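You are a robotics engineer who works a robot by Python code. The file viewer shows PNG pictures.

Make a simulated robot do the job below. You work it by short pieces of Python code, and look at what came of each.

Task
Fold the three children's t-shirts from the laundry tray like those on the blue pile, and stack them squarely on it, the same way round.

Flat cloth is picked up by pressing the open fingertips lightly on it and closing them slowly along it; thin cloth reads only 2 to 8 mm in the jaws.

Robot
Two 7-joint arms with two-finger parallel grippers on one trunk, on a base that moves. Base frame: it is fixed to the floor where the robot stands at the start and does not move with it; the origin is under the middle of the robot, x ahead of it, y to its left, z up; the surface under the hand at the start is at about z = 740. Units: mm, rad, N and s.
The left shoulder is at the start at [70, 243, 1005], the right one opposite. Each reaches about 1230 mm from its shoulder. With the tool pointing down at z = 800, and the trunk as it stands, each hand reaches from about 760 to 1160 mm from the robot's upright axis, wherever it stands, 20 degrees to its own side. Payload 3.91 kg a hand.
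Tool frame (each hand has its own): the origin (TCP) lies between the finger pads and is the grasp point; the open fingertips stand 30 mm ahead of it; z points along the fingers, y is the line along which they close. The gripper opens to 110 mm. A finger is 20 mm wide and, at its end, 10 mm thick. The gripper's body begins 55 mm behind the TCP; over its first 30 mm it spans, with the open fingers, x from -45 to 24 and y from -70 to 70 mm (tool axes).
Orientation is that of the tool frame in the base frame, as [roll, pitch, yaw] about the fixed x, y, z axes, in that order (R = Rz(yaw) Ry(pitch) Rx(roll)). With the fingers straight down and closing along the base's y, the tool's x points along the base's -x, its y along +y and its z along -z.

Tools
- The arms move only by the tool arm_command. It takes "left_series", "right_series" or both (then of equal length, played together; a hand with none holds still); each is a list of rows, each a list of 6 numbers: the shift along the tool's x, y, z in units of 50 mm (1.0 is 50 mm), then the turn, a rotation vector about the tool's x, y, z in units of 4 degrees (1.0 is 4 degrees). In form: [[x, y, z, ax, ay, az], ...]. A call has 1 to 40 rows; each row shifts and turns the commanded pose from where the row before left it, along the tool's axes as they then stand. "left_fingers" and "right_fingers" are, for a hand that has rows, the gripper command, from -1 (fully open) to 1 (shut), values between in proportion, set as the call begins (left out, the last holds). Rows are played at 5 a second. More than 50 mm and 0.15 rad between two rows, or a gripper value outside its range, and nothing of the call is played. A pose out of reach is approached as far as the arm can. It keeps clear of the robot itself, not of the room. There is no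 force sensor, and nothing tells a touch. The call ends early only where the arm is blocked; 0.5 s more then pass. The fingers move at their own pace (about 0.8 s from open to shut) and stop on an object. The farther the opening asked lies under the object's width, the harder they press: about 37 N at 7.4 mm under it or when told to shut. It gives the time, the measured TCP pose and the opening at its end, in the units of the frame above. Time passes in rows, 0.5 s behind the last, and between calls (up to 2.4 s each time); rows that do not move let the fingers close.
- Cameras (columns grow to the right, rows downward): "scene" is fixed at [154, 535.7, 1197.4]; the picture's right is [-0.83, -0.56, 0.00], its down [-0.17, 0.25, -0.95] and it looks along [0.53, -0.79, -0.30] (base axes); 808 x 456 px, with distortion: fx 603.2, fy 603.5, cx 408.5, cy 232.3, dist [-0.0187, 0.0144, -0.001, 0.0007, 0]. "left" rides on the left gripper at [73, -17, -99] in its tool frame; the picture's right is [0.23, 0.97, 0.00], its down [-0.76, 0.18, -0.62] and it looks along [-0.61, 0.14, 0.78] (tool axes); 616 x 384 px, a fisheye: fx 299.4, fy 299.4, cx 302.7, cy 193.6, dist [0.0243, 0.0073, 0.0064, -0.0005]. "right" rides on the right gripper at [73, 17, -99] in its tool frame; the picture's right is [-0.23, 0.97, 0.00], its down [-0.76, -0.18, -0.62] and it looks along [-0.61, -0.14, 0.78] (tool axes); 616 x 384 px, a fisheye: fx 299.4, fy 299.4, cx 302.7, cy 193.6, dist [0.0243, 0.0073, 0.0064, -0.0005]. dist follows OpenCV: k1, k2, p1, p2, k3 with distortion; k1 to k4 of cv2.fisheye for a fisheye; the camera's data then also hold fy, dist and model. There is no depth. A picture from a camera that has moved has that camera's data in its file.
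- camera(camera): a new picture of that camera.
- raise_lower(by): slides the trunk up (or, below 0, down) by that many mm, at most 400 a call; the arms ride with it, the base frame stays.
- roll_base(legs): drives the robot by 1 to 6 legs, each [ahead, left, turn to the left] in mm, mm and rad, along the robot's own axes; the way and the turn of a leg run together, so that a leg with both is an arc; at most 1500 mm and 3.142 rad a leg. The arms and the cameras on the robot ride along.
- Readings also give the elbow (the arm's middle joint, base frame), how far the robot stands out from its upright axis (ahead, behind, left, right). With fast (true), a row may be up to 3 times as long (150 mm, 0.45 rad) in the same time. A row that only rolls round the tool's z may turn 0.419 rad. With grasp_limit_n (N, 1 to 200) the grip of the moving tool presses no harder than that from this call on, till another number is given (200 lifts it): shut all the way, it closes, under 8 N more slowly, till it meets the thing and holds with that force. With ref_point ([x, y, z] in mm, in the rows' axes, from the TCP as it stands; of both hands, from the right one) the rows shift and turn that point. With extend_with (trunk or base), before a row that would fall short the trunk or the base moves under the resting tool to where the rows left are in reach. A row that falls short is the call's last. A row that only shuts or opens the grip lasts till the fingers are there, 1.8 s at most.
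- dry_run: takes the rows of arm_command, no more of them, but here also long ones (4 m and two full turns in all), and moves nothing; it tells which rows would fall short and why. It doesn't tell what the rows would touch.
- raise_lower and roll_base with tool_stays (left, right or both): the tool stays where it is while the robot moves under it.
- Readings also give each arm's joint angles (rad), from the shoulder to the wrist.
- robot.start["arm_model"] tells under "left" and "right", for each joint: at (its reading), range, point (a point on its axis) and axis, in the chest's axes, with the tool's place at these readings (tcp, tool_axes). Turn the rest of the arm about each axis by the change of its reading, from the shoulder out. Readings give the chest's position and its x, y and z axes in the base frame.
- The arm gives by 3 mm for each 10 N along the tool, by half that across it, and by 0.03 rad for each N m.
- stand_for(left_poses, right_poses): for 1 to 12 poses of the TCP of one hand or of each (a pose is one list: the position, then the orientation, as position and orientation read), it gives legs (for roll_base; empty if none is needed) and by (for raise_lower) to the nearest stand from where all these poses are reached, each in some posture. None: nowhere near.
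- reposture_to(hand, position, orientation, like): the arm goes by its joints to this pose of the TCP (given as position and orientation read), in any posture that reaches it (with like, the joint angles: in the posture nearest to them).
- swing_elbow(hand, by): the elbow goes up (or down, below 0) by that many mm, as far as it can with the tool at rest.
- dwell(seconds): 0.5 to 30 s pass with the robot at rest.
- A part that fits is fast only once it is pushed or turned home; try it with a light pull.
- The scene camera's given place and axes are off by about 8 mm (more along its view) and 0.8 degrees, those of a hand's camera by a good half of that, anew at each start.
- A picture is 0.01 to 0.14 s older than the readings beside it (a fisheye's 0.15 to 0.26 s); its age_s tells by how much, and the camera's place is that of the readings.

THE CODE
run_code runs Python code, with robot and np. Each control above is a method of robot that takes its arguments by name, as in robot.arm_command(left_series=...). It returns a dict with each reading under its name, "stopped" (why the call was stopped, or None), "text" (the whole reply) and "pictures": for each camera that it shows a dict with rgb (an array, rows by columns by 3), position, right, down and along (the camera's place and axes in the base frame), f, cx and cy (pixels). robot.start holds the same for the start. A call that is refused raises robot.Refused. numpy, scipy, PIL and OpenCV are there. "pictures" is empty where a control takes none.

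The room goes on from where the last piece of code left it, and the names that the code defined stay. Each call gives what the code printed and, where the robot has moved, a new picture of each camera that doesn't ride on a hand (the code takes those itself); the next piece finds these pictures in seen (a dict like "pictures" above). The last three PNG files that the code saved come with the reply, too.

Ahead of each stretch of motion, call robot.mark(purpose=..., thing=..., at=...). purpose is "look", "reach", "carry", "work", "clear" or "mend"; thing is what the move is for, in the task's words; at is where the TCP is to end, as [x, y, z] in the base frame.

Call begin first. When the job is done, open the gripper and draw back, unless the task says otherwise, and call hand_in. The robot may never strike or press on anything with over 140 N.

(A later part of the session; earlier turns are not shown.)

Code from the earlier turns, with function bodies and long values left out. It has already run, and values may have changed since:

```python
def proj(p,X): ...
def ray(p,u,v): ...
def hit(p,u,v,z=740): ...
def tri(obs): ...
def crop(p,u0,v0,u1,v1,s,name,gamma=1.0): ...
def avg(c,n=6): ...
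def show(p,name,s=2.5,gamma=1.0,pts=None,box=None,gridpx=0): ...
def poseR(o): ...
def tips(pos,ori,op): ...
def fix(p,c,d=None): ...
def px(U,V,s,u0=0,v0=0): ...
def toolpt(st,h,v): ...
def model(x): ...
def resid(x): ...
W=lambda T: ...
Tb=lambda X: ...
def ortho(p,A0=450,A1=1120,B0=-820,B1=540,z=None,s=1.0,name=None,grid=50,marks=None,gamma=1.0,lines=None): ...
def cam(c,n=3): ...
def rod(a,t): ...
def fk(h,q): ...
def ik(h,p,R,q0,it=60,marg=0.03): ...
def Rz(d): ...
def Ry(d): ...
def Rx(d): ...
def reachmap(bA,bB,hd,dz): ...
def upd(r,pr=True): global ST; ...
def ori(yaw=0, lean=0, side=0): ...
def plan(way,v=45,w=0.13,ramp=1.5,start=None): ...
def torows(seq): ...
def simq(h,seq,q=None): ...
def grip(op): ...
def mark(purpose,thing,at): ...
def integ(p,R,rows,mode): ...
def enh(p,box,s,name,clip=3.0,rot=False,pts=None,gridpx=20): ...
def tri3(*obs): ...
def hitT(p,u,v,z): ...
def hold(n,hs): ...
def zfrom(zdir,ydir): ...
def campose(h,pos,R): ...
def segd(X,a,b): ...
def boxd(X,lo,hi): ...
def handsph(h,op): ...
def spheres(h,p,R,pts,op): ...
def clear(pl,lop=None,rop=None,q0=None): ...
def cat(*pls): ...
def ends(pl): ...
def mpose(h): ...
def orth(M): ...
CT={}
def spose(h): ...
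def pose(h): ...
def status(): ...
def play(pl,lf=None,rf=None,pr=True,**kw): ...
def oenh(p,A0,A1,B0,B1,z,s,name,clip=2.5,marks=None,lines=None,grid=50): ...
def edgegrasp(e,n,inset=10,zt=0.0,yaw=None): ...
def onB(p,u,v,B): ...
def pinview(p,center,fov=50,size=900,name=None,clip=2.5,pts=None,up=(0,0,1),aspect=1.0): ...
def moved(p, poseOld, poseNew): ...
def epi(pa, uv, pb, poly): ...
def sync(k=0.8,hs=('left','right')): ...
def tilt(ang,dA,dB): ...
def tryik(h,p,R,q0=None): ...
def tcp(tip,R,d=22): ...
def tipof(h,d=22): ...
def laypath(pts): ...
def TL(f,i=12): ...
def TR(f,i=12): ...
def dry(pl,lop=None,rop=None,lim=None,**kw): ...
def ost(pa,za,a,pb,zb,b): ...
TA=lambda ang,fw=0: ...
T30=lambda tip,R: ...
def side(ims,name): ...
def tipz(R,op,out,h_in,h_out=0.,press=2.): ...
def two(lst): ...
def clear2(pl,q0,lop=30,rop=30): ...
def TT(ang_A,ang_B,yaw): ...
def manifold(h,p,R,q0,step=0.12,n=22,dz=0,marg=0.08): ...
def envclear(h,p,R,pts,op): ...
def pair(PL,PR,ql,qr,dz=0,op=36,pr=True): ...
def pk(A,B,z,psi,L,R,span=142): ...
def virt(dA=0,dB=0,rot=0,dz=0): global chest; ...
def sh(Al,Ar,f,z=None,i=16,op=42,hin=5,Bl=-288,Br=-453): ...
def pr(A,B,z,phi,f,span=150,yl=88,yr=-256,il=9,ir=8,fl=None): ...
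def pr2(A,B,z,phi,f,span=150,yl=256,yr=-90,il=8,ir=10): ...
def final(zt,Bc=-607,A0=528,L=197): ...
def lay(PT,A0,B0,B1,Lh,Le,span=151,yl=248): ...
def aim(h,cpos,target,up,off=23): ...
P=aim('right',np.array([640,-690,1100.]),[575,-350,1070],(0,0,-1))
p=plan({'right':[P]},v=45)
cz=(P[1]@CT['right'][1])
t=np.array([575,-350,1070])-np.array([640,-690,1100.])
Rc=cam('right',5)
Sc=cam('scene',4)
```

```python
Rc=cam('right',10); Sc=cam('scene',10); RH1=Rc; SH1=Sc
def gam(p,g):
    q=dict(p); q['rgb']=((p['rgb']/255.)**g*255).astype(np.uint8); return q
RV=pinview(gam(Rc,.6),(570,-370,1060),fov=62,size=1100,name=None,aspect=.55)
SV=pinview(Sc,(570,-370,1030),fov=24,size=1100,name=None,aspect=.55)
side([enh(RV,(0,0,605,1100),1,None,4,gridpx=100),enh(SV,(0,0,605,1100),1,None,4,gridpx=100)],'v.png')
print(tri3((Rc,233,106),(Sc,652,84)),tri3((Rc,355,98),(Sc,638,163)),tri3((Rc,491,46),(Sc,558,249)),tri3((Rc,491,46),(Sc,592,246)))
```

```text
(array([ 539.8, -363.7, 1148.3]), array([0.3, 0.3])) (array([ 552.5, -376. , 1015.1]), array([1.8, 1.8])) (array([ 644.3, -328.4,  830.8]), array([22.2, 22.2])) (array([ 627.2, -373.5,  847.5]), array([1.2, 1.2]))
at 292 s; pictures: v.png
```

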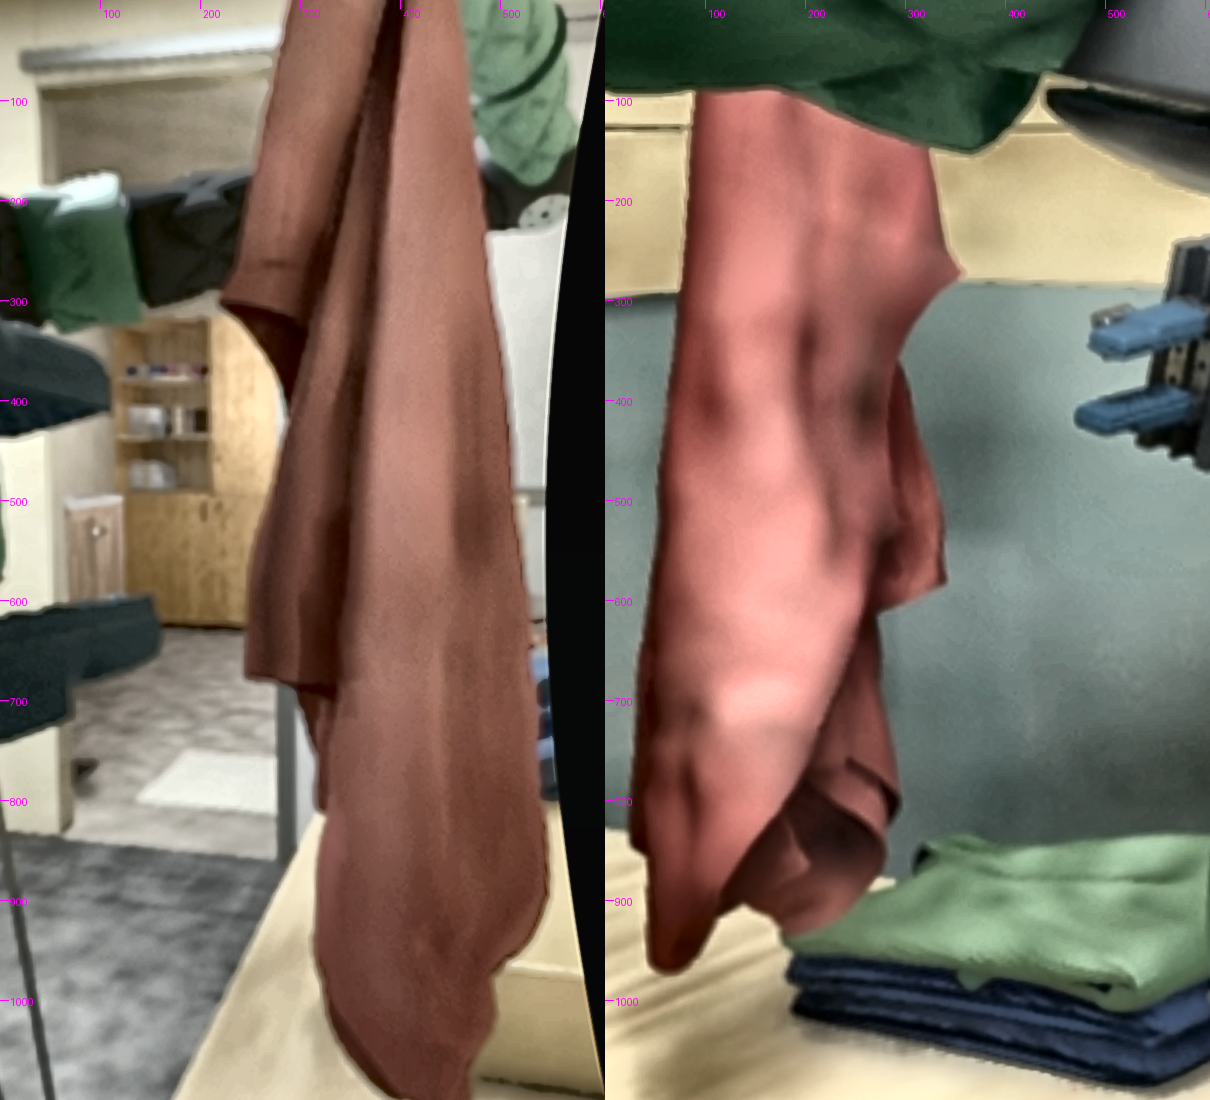

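```python
Lc=cam('left',8)
a=pinview(gam(Rc,.6),(600,-340,1300),fov=30,size=800,aspect=.75)
side([enh(a,(0,0,600,800),1,None,3,gridpx=100),enh(gam(Lc,.7),(260,90,390,264),4.6,None,3,gridpx=10)],'v.png')
side([enh(gam(Rc,.6),(50,35,150,105),12,None,3,gridpx=10)],'r.png')
```

```text
at 292 s; pictures: v.png, r.png
```

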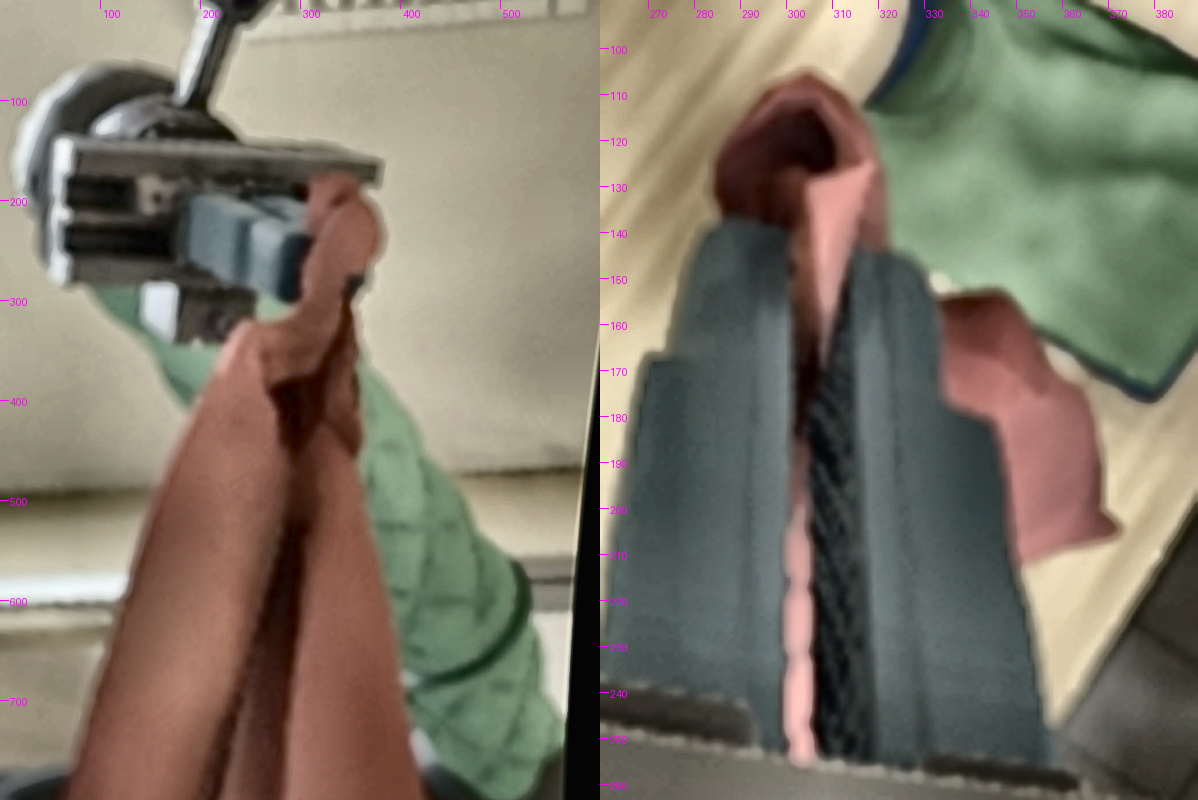

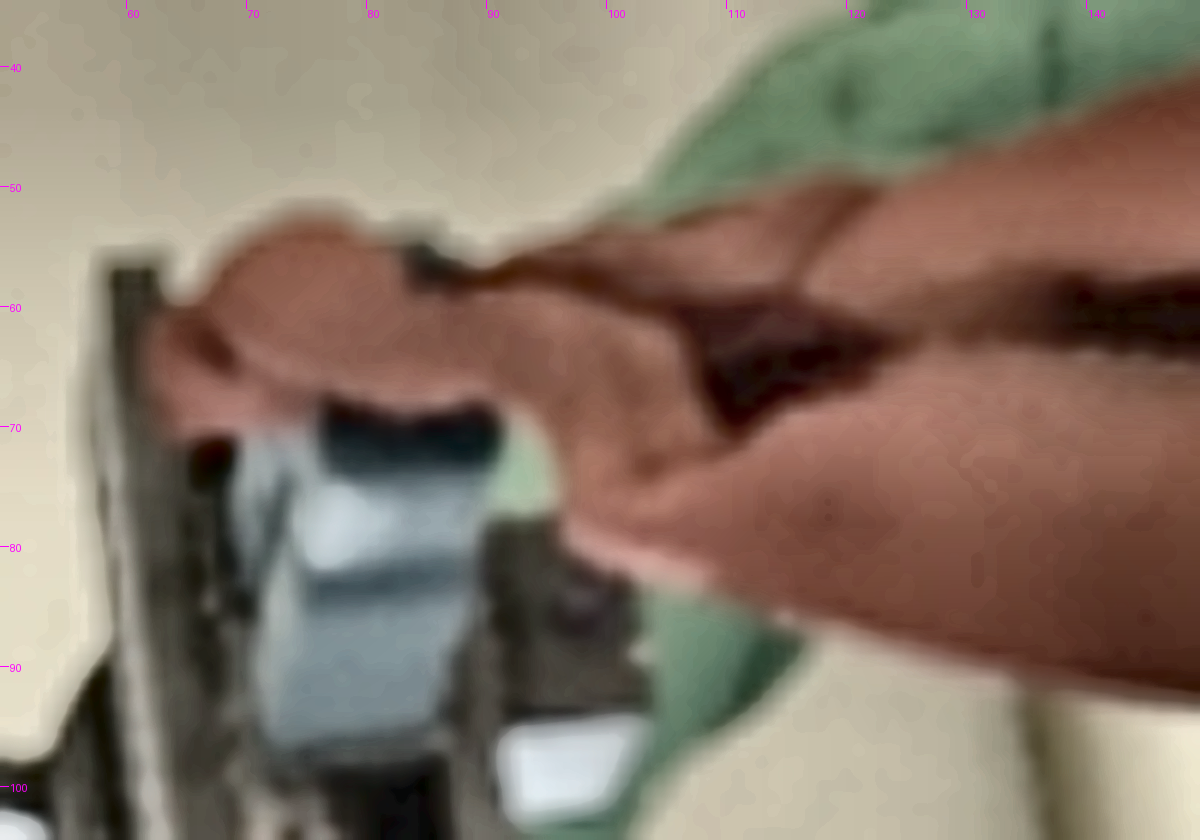

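```python
sync(hs=('left',))
pl_=plan({'left':[T30([620,-335,1345],TT(24,-34,190))]},v=30,w=.12); assert dry(pl_,4,28)
mark('look','red t-shirt, its corners',pl_['left'][-1][0])
play(pl_)
```

```text
14 rows; ikerr {'left': 0.001, 'right': 0.0} {'l:rail': (34, 14), 'l:towel': (96, 3)}
  q {'left': [1.64, 0.2, -1.07, 2.14, -1.8, 1.51, 2.01]}
   every row is in reach
t 295.6 stopped None
  left [ 607.8 -316.8 1366.9] dev [-0.7  1.9 -0.5] [ 0.2  0.2 -0.3] open 4.5 elbow [ 672.  230. 1313.] q [ 1.65  0.19 -1.06  2.15 -1.79  1.52  2.03]
  right [ 572.1 -585.4 1090.6] dev [-1.4  0.   0.6] [0.1 0.  0.2] open 28.2 elbow [ 108. -910. 1304.] q [ 1.18  1.9  -1.58  2.17 -0.01  1.1  -0.65]
at 296 s; pictures: scene
```

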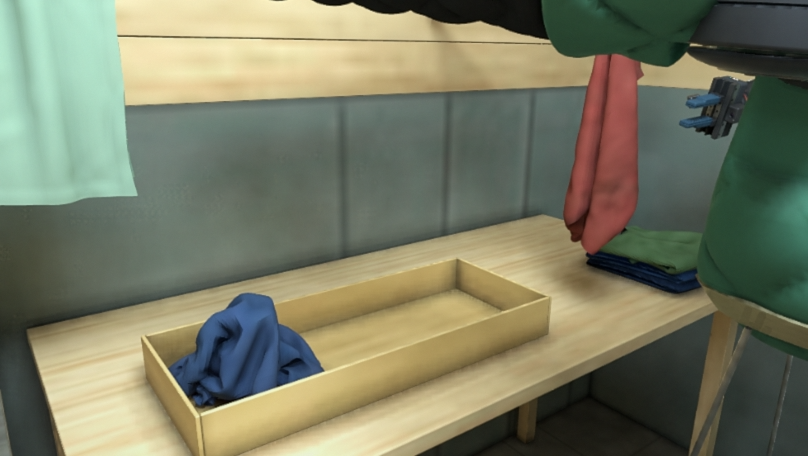

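```python
Rc=cam('right',10); Sc=cam('scene',10); RH2=Rc; SH2=Sc
RV=pinview(gam(Rc,.6),(600,-350,1085),fov=82,size=1100,name=None,aspect=.5)
SV=pinview(Sc,(600,-350,1030),fov=24,size=1100,name=None,aspect=.5)
side([enh(RV,(0,0,550,1100),1,None,4,gridpx=100),enh(SV,(0,0,550,1100),1,None,4,gridpx=100)],'v.png')
enh(gam(Rc,.6),(40,0,520,150),2.6,'r.png',3,gridpx=20)
```

```text
at 296 s; pictures: v.png, r.png
```

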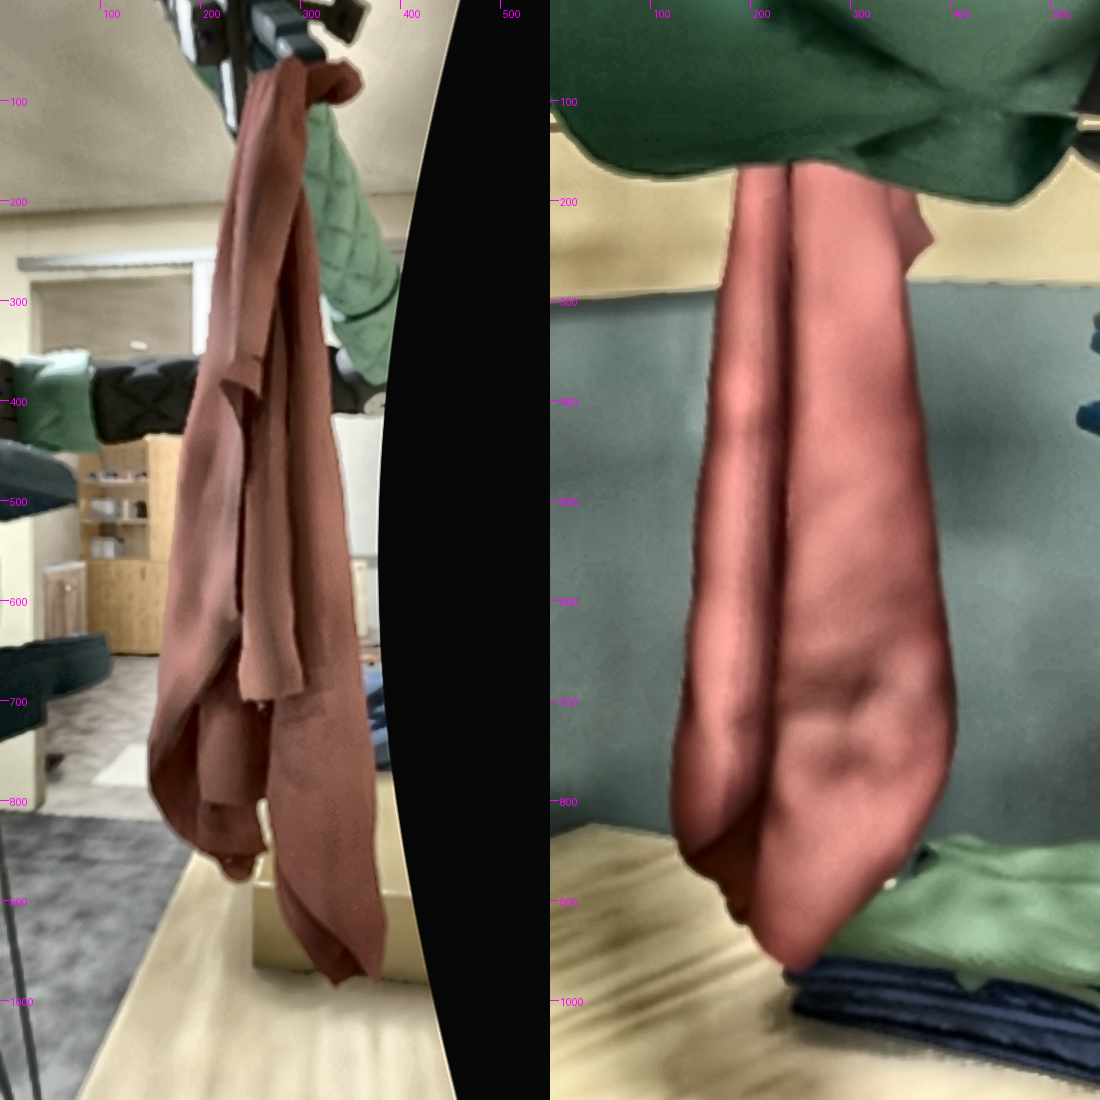

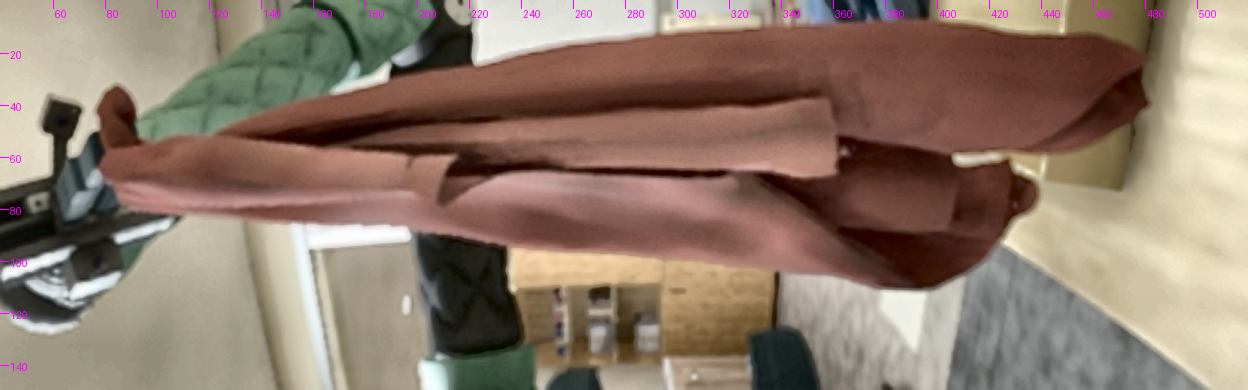

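```python
RV2=pinview(gam(RH2,.6),(590,-380,1020),fov=52,size=1000,name='v.png',aspect=.7,clip=4)
print(tri3((RH2,208,78),(SH2,643,75)))
for (u,v) in((222,380),(245,430),(238,612),(200,685),(150,765),(243,698),(303,692)):
    print((u,v),[onB(RV,u,v,b).round(0).tolist() for b in(-360,-390)])
```

```text
(array([ 582.9, -405.1, 1161.8]), array([1.8, 1.8]))
(222, 380) [[574.0, -360.0, 1174.0], [579.0, -390.0, 1167.0]]
(245, 430) [[586.0, -360.0, 1148.0], [590.0, -390.0, 1143.0]]
(238, 612) [[582.0, -360.0, 1052.0], [587.0, -390.0, 1056.0]]
(200, 685) [[561.0, -360.0, 1013.0], [568.0, -390.0, 1020.0]]
(150, 765) [[533.0, -360.0, 968.0], [543.0, -390.0, 980.0]]
(243, 698) [[584.0, -360.0, 1007.0], [589.0, -390.0, 1015.0]]
(303, 692) [[616.0, -360.0, 1011.0], [618.0, -390.0, 1019.0]]
at 296 s; pictures: v.png
```

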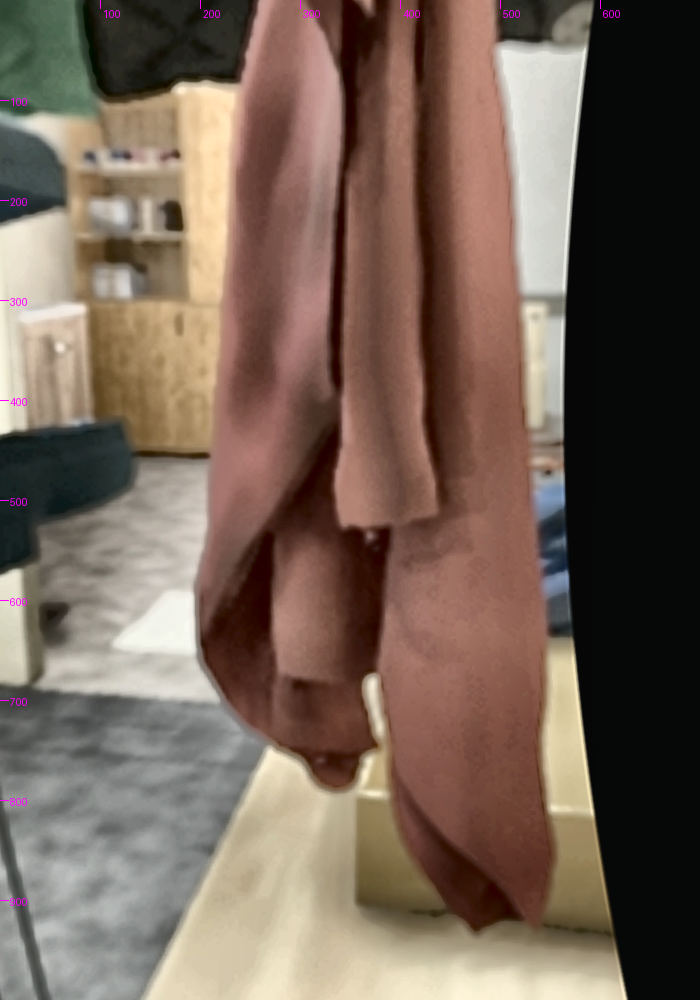

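```python
sync(hs=('right',))
def horiz(az,el=0,roll=0):
    """fingers toward azimuth az (deg, from +A to +B) and elevation el; camera on top at roll 0"""
    z=np.array([np.cos(np.radians(az))*np.cos(np.radians(el)),np.sin(np.radians(az))*np.cos(np.radians(el)),np.sin(np.radians(el))])
    x=np.array([0,0,1.])-z*z[2]; x/=np.linalg.norm(x); return np.stack([x,np.cross(z,x),z],1)@Rz(roll)
Rg=horiz(100,-8)
p=plan({'right':[T30([560,-450,1000],Rg)]},v=35); ok=dry(p,4,40)
if ok:
    mark('reach','red t-shirt, second shoulder seam',T30([548,-330,980],Rg)[0])
    play(p,rf=40)
    Rc=cam('right',10); RH3=Rc
    enh(gam(Rc,.6),(120,0,500,260),3.2,'r.png',3,gridpx=20)
    Sc=cam('scene',8); SH3=Sc; enh(Sc,(550,100,720,270),5,'s.png',3,gridpx=10)
```

```text
13 rows; ikerr {'left': 0.0, 'right': 0.001} {'r:rwall': (111, 5)}
  q {'right': [1.29, 1.66, -1.81, 2.19, -0.21, 1.05, -1.98]}
   every row is in reach
t 300.1 stopped None
  left [ 608.8 -317.6 1366.7] dev [ 0.3  1.2 -0.7] [ 0.2  0.2 -0.3] open 4.5 elbow [ 671.  230. 1316.] q [ 1.66  0.19 -1.06  2.15 -1.79  1.52  2.03]
  right [ 566.1 -477.4 1001.3] dev [ 0.9  1.8 -2.9] [ 0.1  0.2 -0.1] open 40.1 elbow [ 220. -914. 1252.] q [ 1.24  1.67 -1.76  2.2  -0.21  1.04 -1.99]
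at 300 s; pictures: scene, r.png, s.png
```

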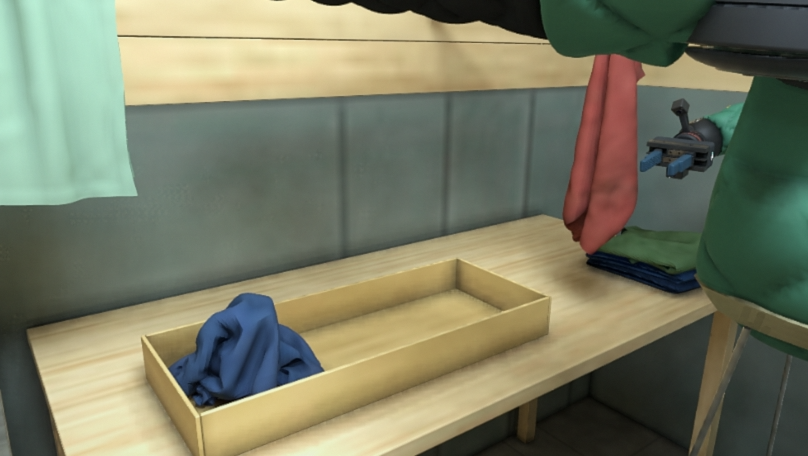

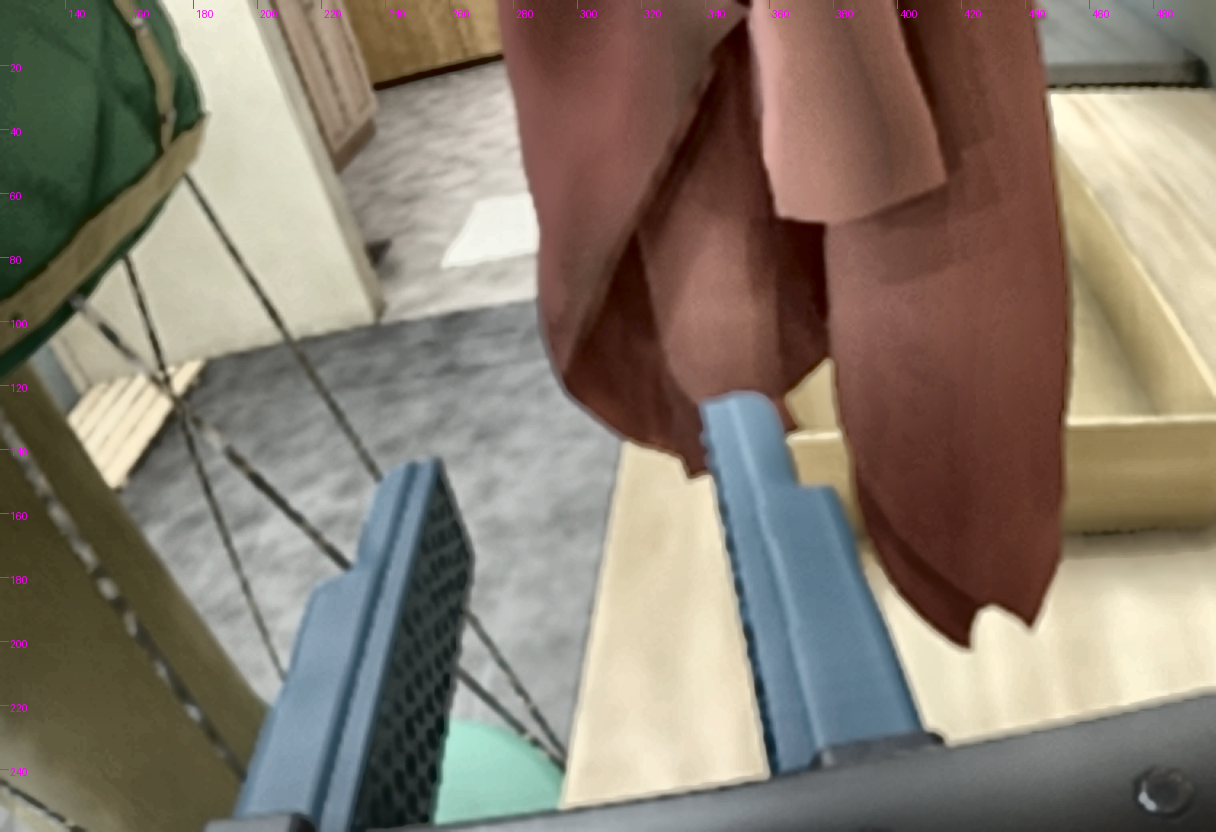

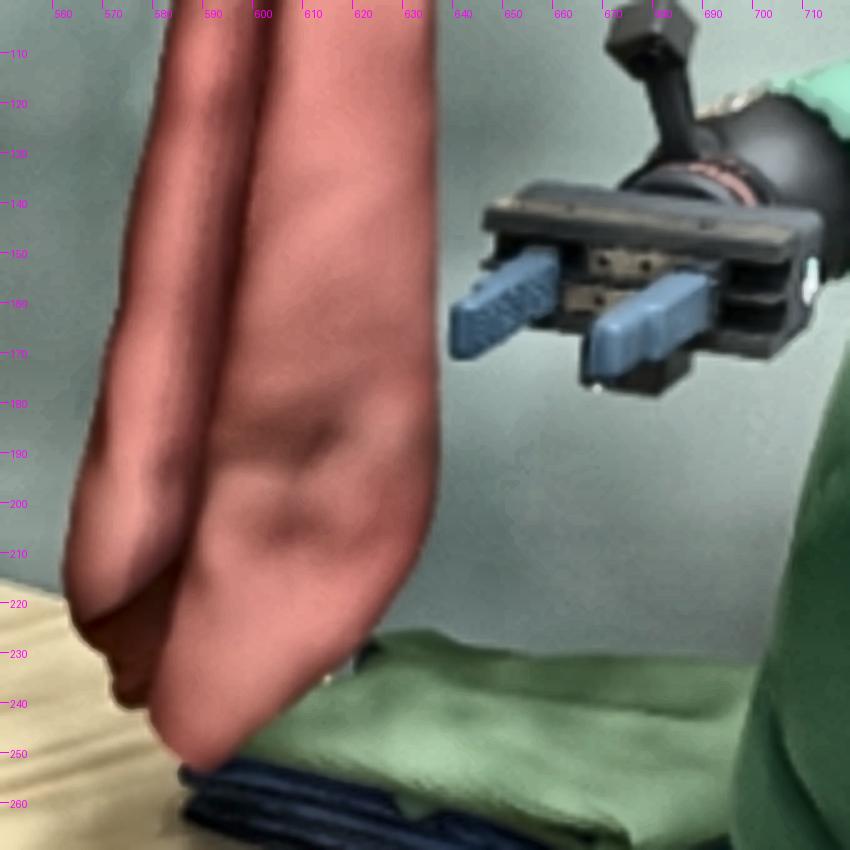

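```python
poly=[(338,400),(333,425),(300,475),(270,520),(235,570),(203,622)]
for uv in((350,8),(338,28),(327,50),(316,75),(305,98),(297,115)):
    print(uv,epi(RH3,uv,RV2,poly))
print('lobe2',tri3((RH3,362,67),(RV2,340,526)),tri3((RH3,415,56),(RV2,437,515)))
print('casc2',epi(RH3,(325,95),RV2,[(272,540),(273,680)]),epi(RH3,(335,122),RV2,[(273,600),(275,680),(330,680)]))
print('bottom',tri3((RH3,338,148),(RV2,330,788)),tri3((RV2,330,788),(SH3,590,253)),tri3((RH3,422,202),(RV2,478,932)))
print('outer',epi(RH3,(288,90),RV2,[(212,450),(205,540),(197,610)]))
```

```text
(350, 8) (array([ 593.6, -425. , 1055.5]), 0.1, array([336., 409.]))
(338, 28) (array([ 584.7, -404.6, 1041. ]), 0.0, array([318., 448.]))
(327, 50) (array([ 576. , -400.9, 1028. ]), 0.1, array([291., 488.]))
(316, 75) (array([ 567.4, -404.1, 1015. ]), 0.0, array([261., 532.]))
(305, 98) (array([ 557.8, -404.5, 1000.9]), 0.1, array([231., 576.]))
(297, 115) (array([ 546.9, -395.7,  984. ]), 0.1, array([206., 618.]))
lobe2 (array([ 594.1, -419. , 1022.6]), array([0.7, 0.7])) (array([ 620.8, -423.1, 1027.9]), array([0.6, 0.6]))
casc2 (array([ 569.2, -399.1,  998.4]), 0.1, array([272., 581.])) (array([ 578. , -435.2, 1001.5]), 0.0, array([273., 613.]))
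bottom (array([ 557.4, -281. ,  861.5]), array([8.1, 8.1])) (array([ 567.3, -287.1,  866.3]), array([0.7, 0.7])) (array([ 635.3, -382. ,  871.4]), array([0.9, 0.9]))
outer (array([ 532.3, -353.8,  982.7]), 0.0, array([201., 578.]))
at 300 s; pictures: none, as the robot has not moved
```

```python
sync(hs=('right',))
Rg=horiz(112,-4,0)
p=plan({'right':[T30([563,-420,1000],Rg)]},v=20); assert dry(p,4,38)
play(p,rf=38)
Rc=cam('right',10); RH4=Rc
enh(gam(Rc,.6),(160,0,460,240),3.6,'r.png',3,gridpx=20,pts=[(594,-425,1055),(576,-401,1028),(558,-404,1001),(547,-396,984)])
```

```text
4 rows; ikerr {'left': 0.001, 'right': 0.001} {'r:rwall': (117, 1)}
  q {'right': [1.24, 1.53, -1.75, 2.13, -0.21, 1.2, -1.99]}
   every row is in reach
t 301.4 stopped None
  left [ 608.5 -317.6 1366.4] dev [-0.   1.2 -1. ] [ 0.2  0.2 -0.3] open 4.5 elbow [ 671.  230. 1316.] q [ 1.66  0.19 -1.06  2.15 -1.79  1.52  2.03]
  right [ 574.7 -448.1 1003.4] dev [ 0.5 -0.4  1.3] [-0.1  0.   0.1] open 38.0 elbow [ 284. -906. 1230.] q [ 1.24  1.54 -1.74  2.15 -0.22  1.19 -1.98]
at 302 s; pictures: scene, r.png
```

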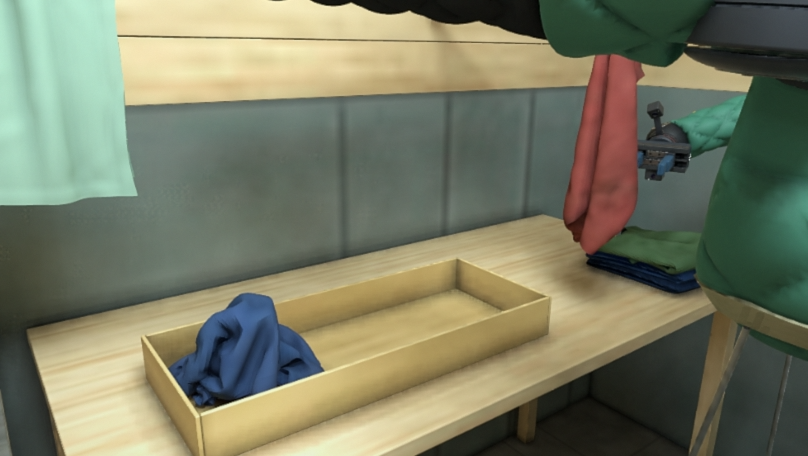

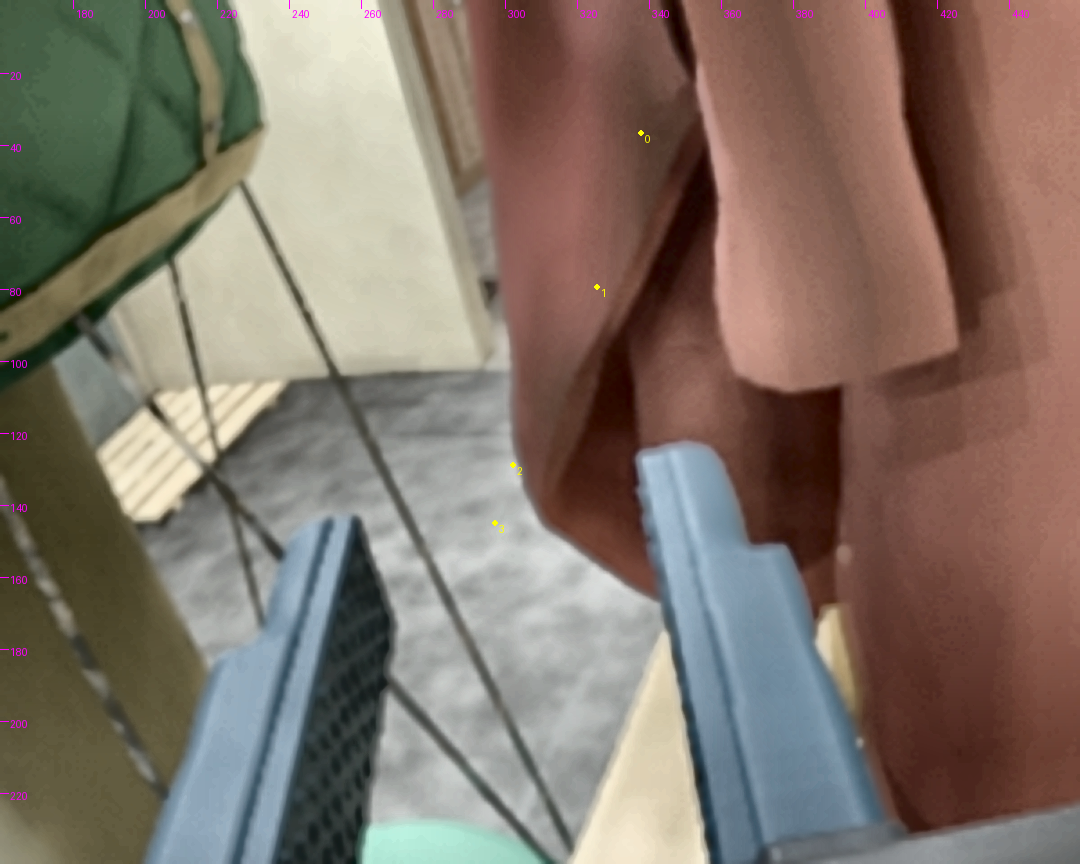

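```python
print(Tb(RH2['position']),Tb(RH3['position']),Tb(RH4['position']))
p3=[(353,2),(338,28),(327,50),(316,75),(305,98),(297,115)]
for uv in((352,38),(340,70),(328,98),(318,120),(311,142)):
    print(uv,epi(RH4,uv,RV2,poly),epi(RH4,uv,RH3,p3))
print('corner',tri3((RH4,311,143),(RH3,296,116),(RV2,203,624)))
print('lobe2',tri3((RH4,364,104),(RH3,362,67),(RV2,340,526)),tri3((RH4,425,97),(RH3,415,56),(RV2,437,515)))
print('casc2',epi(RH4,(336,115),RV2,[(272,540),(273,680)]),epi(RH4,(336,115),RH3,[(319,75),(324,100),(335,122)]))
print('outer',epi(RH4,(302,110),RV2,[(212,450),(205,540),(197,610)]))
```

```text
[ 638.588 -688.341 1096.752] [ 599.819 -562.837 1086.792] [ 628.085 -529.204 1082.173]
(352, 38) (array([ 565.6, -303.9, 1021.2]), 0.0, array([318., 448.])) (array([ 589.3, -389.3, 1044.3]), 0.0, array([346.,  14.]))
(340, 70) (array([ 505.6, -170.7,  943. ]), 0.0, array([255., 541.])) (array([ 574.4, -372.1, 1021.2]), 0.0, array([330.,  44.]))
(328, 98) (array([ 454.4, -106.9,  869.7]), 0.0, array([203., 622.])) (array([ 561.2, -366.5, 1000.3]), 0.1, array([317.,  72.]))
(318, 120) (array([ 516.1, -296.9,  942.8]), 1.9, array([203., 622.])) (array([ 548.4, -361.5,  980.8]), 0.0, array([307.,  94.]))
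(311, 142) (array([ 541.8, -373.3,  971.9]), 3.5, array([203., 622.])) (array([ 533.6, -352.7,  956.4]), 1.1, array([297., 115.]))
corner (array([ 540.4, -372.4,  970.1]), array([4. , 1.9, 3.2]))
lobe2 (array([ 594. , -409.5, 1019. ]), array([1.8, 0.3, 2.1])) (array([ 621.9, -417.7, 1026.2]), array([1.8, 0.1, 1.8]))
casc2 (array([ 556.7, -347. ,  976.3]), 0.1, array([272., 592.])) (array([ 558.9, -352.6,  979.5]), 0.1, array([322.,  89.]))
outer (array([ 529.5, -345.2,  979.9]), 0.2, array([201., 578.]))
at 302 s; pictures: none, as the robot has not moved
```

```python
sync(hs=('right',))
Rg=horiz(118,0,22); E=np.array([548,-361,981.]); u_,v_=Rg[:,2],Rg[:,1]
p=plan({'right':[T30(E-22*u_-10*v_,Rg),T30(E-4*u_-10*v_,Rg)]},v=18); assert dry(p,4,32)
play(p,rf=32)
Rc=cam('right',8); RH5=Rc
enh(gam(Rc,.6),(180,20,420,220),4.4,'r.png',3,gridpx=20,pts=[(574,-372,1021),(561,-366,1000),(548,-361,981),(534,-353,956),(558,-350,978)])
```

```text
7 rows; ikerr {'left': 0.001, 'right': 0.001} {}
  q {'right': [1.21, 1.43, -1.78, 2.16, -0.2, 1.19, -1.65]}
   every row is in reach
t 303.7 stopped None
  left [ 608.9 -317.5 1366.3] dev [ 0.4  1.2 -1.1] [ 0.2  0.2 -0.3] open 4.5 elbow [ 669.  226. 1318.] q [ 1.65  0.19 -1.07  2.16 -1.8   1.52  2.03]
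  right [ 555.5 -396.2  981.6] dev [-0.3 -0.8 -3.1] [-0.1 -0.   0. ] open 31.9 elbow [ 338. -895. 1212.] q [ 1.22  1.44 -1.79  2.17 -0.21  1.18 -1.66]
at 304 s; pictures: scene, r.png
```

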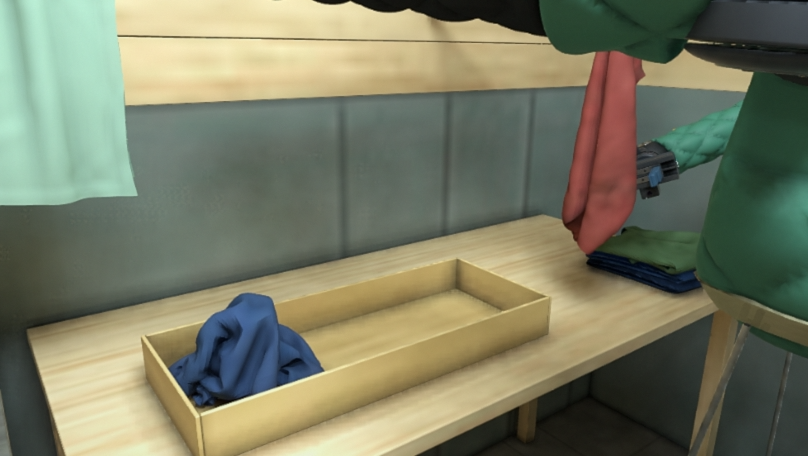

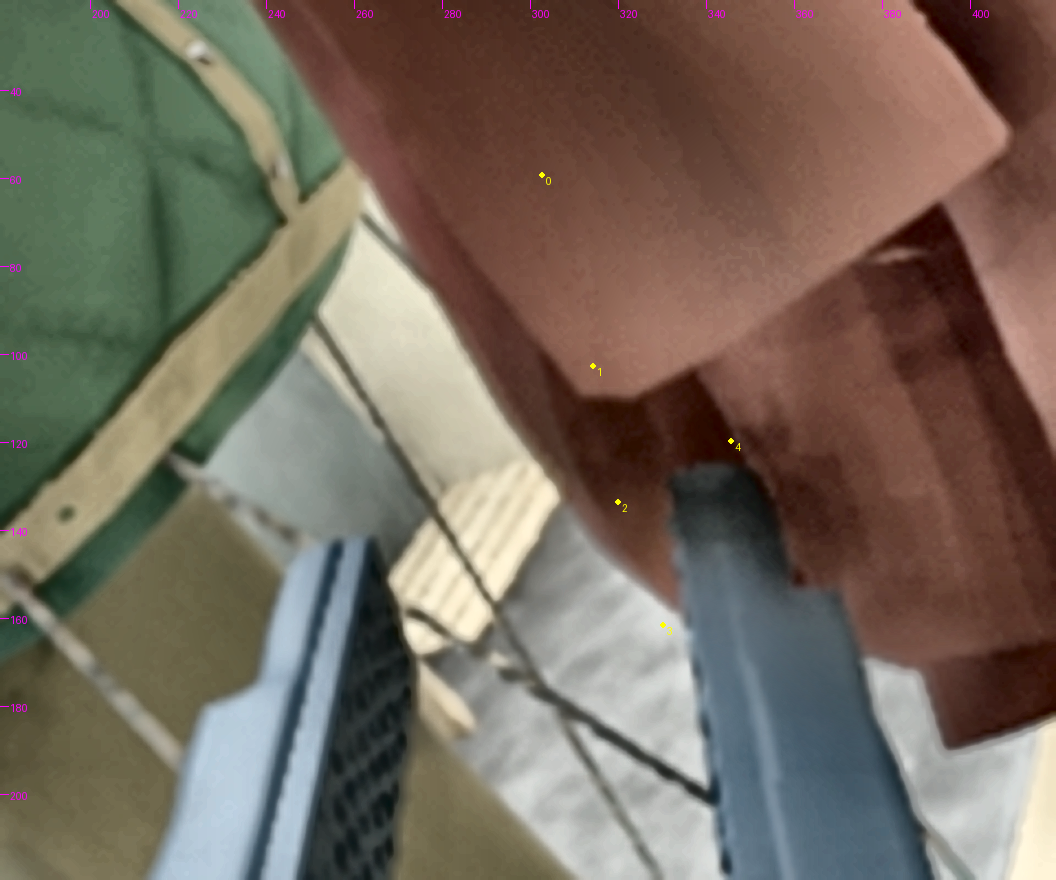

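```python
p=plan({'right':[T30(E+24*u_-13*v_,Rg)]},v=15); assert dry(p,4,32)
play(p)
R6=cam('right',4)
play(hold(2,['right']),rf=0)
Rc=cam('right',4)
side([enh(gam(R6,.6),(200,40,400,240),3,None,3,gridpx=20),enh(gam(Rc,.6),(200,40,400,240),3,None,3,gridpx=20)],'r.png')
Sc=cam('scene',6); enh(Sc,(550,100,720,270),5,'s.png',3,gridpx=10)
```

```text
4 rows; ikerr {'left': 0.001, 'right': 0.0} {}
  q {'right': [1.21, 1.41, -1.8, 2.2, -0.2, 1.13, -1.65]}
   every row is in reach
t 305.3 stopped None
  left [ 609.  -317.4 1366.2] dev [ 0.5  1.4 -1.2] [ 0.2  0.2 -0.3] open 4.5 elbow [ 670.  229. 1319.] q [ 1.65  0.19 -1.07  2.16 -1.8   1.51  2.04]
  right [ 541.4 -371.3  983.4] dev [ 1.2  0.7 -2.5] [-0.1 -0.   0. ] open 31.9 elbow [ 346. -890. 1211.] q [ 1.21  1.42 -1.8   2.21 -0.21  1.12 -1.66]
t 307.1 stopped None
  left [ 608.9 -317.4 1366.3] dev [ 0.4  1.3 -1.1] [ 0.2  0.2 -0.3] open 4.5 elbow [ 670.  229. 1319.] q [ 1.65  0.19 -1.07  2.16 -1.8   1.51  2.04]
  right [ 540.6 -371.5  985.6] dev [ 0.5  0.5 -0.3] [-0.  0. -0.] open 1.8 elbow [ 346. -890. 1211.] q [ 1.21  1.42 -1.8   2.21 -0.21  1.12 -1.66]
at 309 s; pictures: scene, r.png, s.png
```

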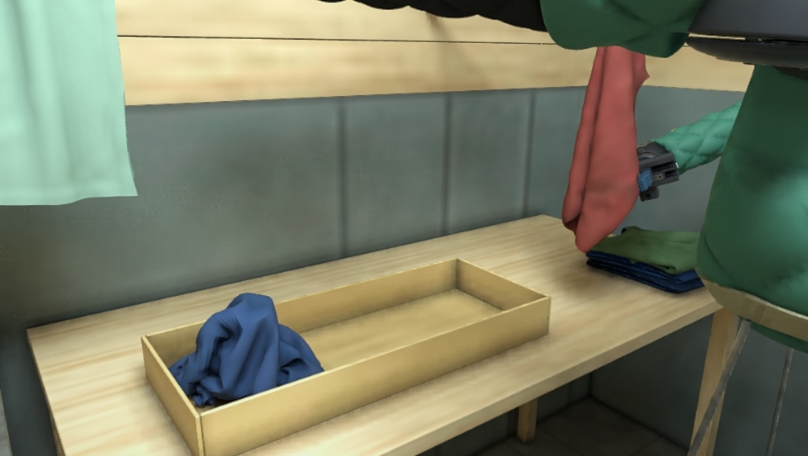

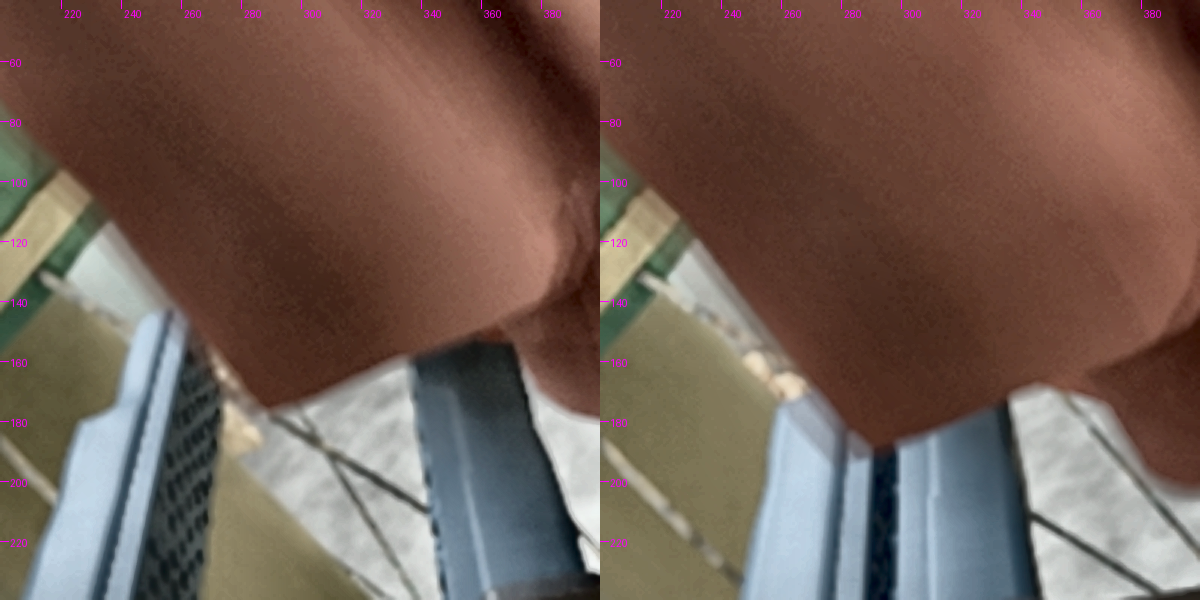

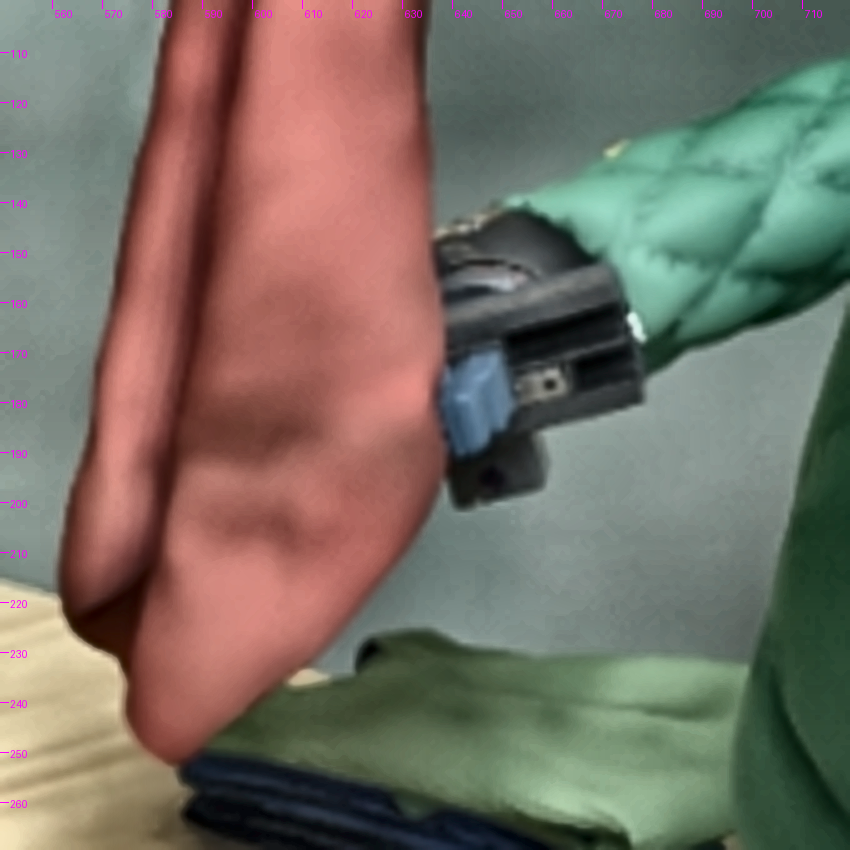

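```python
sync()
w={'right':[T30([535,-400,1010],horiz(110,-12,14)),T30([550,-470,1110],TT(-8,50,-92)),T30([555,-485,1215],TT(-12,38,-95))],
   'left':[T30([612,-300,1335],TT(24,-34,188)),T30([585,-200,1270],TT(16,-30,180)),T30([555,-135,1140],TT(8,-25,170))]}
p=plan(w,v=[25,34,34],w=.12)
print([round(np.linalg.norm((a[0]+30*a[1][:,2])-(b[0]+30*b[1][:,2]))) for a,b in zip(p['left'],p['right'])])
ok=dry(p,4,3)
if ok:
    mark('work','red t-shirt, spread it',w['right'][-1][0]); play(p)
```

```text
[371, 368, 360, 351, 341, 331, 324, 319, 316, 315, 320, 331, 348, 358]
13 rows; ikerr {'left': 0.001, 'right': 0.001} {'l:rail': (34, 1), 'l:towel': (60, 6), 'r:rwall': (115, 6)}
  q {'right': [1.52, 1.69, -1.23, 2.31, -0.75, 1.47, -0.71], 'left': [1.34, 0.61, -1.14, 2.47, -1.66, 1.49, 1.54]}
   every row is in reach
t 311.7 stopped None
  left [ 550.8 -122.4 1169.4] dev [-0.1 -0.   2.5] [0.3 0.1 0.2] open 4.5 elbow [ 576.  426. 1172.] q [ 1.34  0.6  -1.13  2.48 -1.67  1.51  1.57]
  right [ 559.3 -502.8 1237.3] dev [-1.5  0.6 -0.7] [-0.1 -0.1 -0.1] open 1.8 elbow [ 201. -919. 1278.] q [ 1.54  1.7  -1.25  2.33 -0.74  1.47 -0.72]
at 312 s; pictures: scene
```

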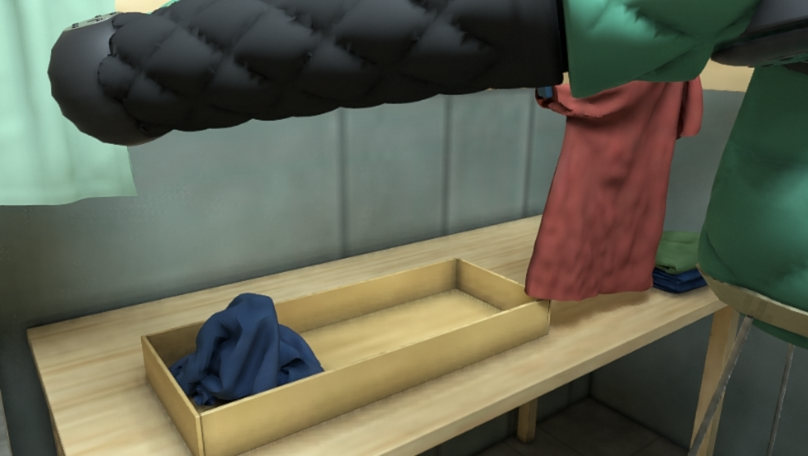

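```python
Lc=cam('left',4); Rc=cam('right',4); Sc=cam('scene',6)
enh(Sc,(500,20,760,340),3.2,'s.png',2.5)
enh(gam(Lc,.7),(0,0,616,300),2,'l.png',2.0,gridpx=40); enh(gam(Rc,.7),(0,0,616,300),2,'r.png',2.0,gridpx=40)
```

```text
at 315 s; pictures: s.png, l.png, r.png
```

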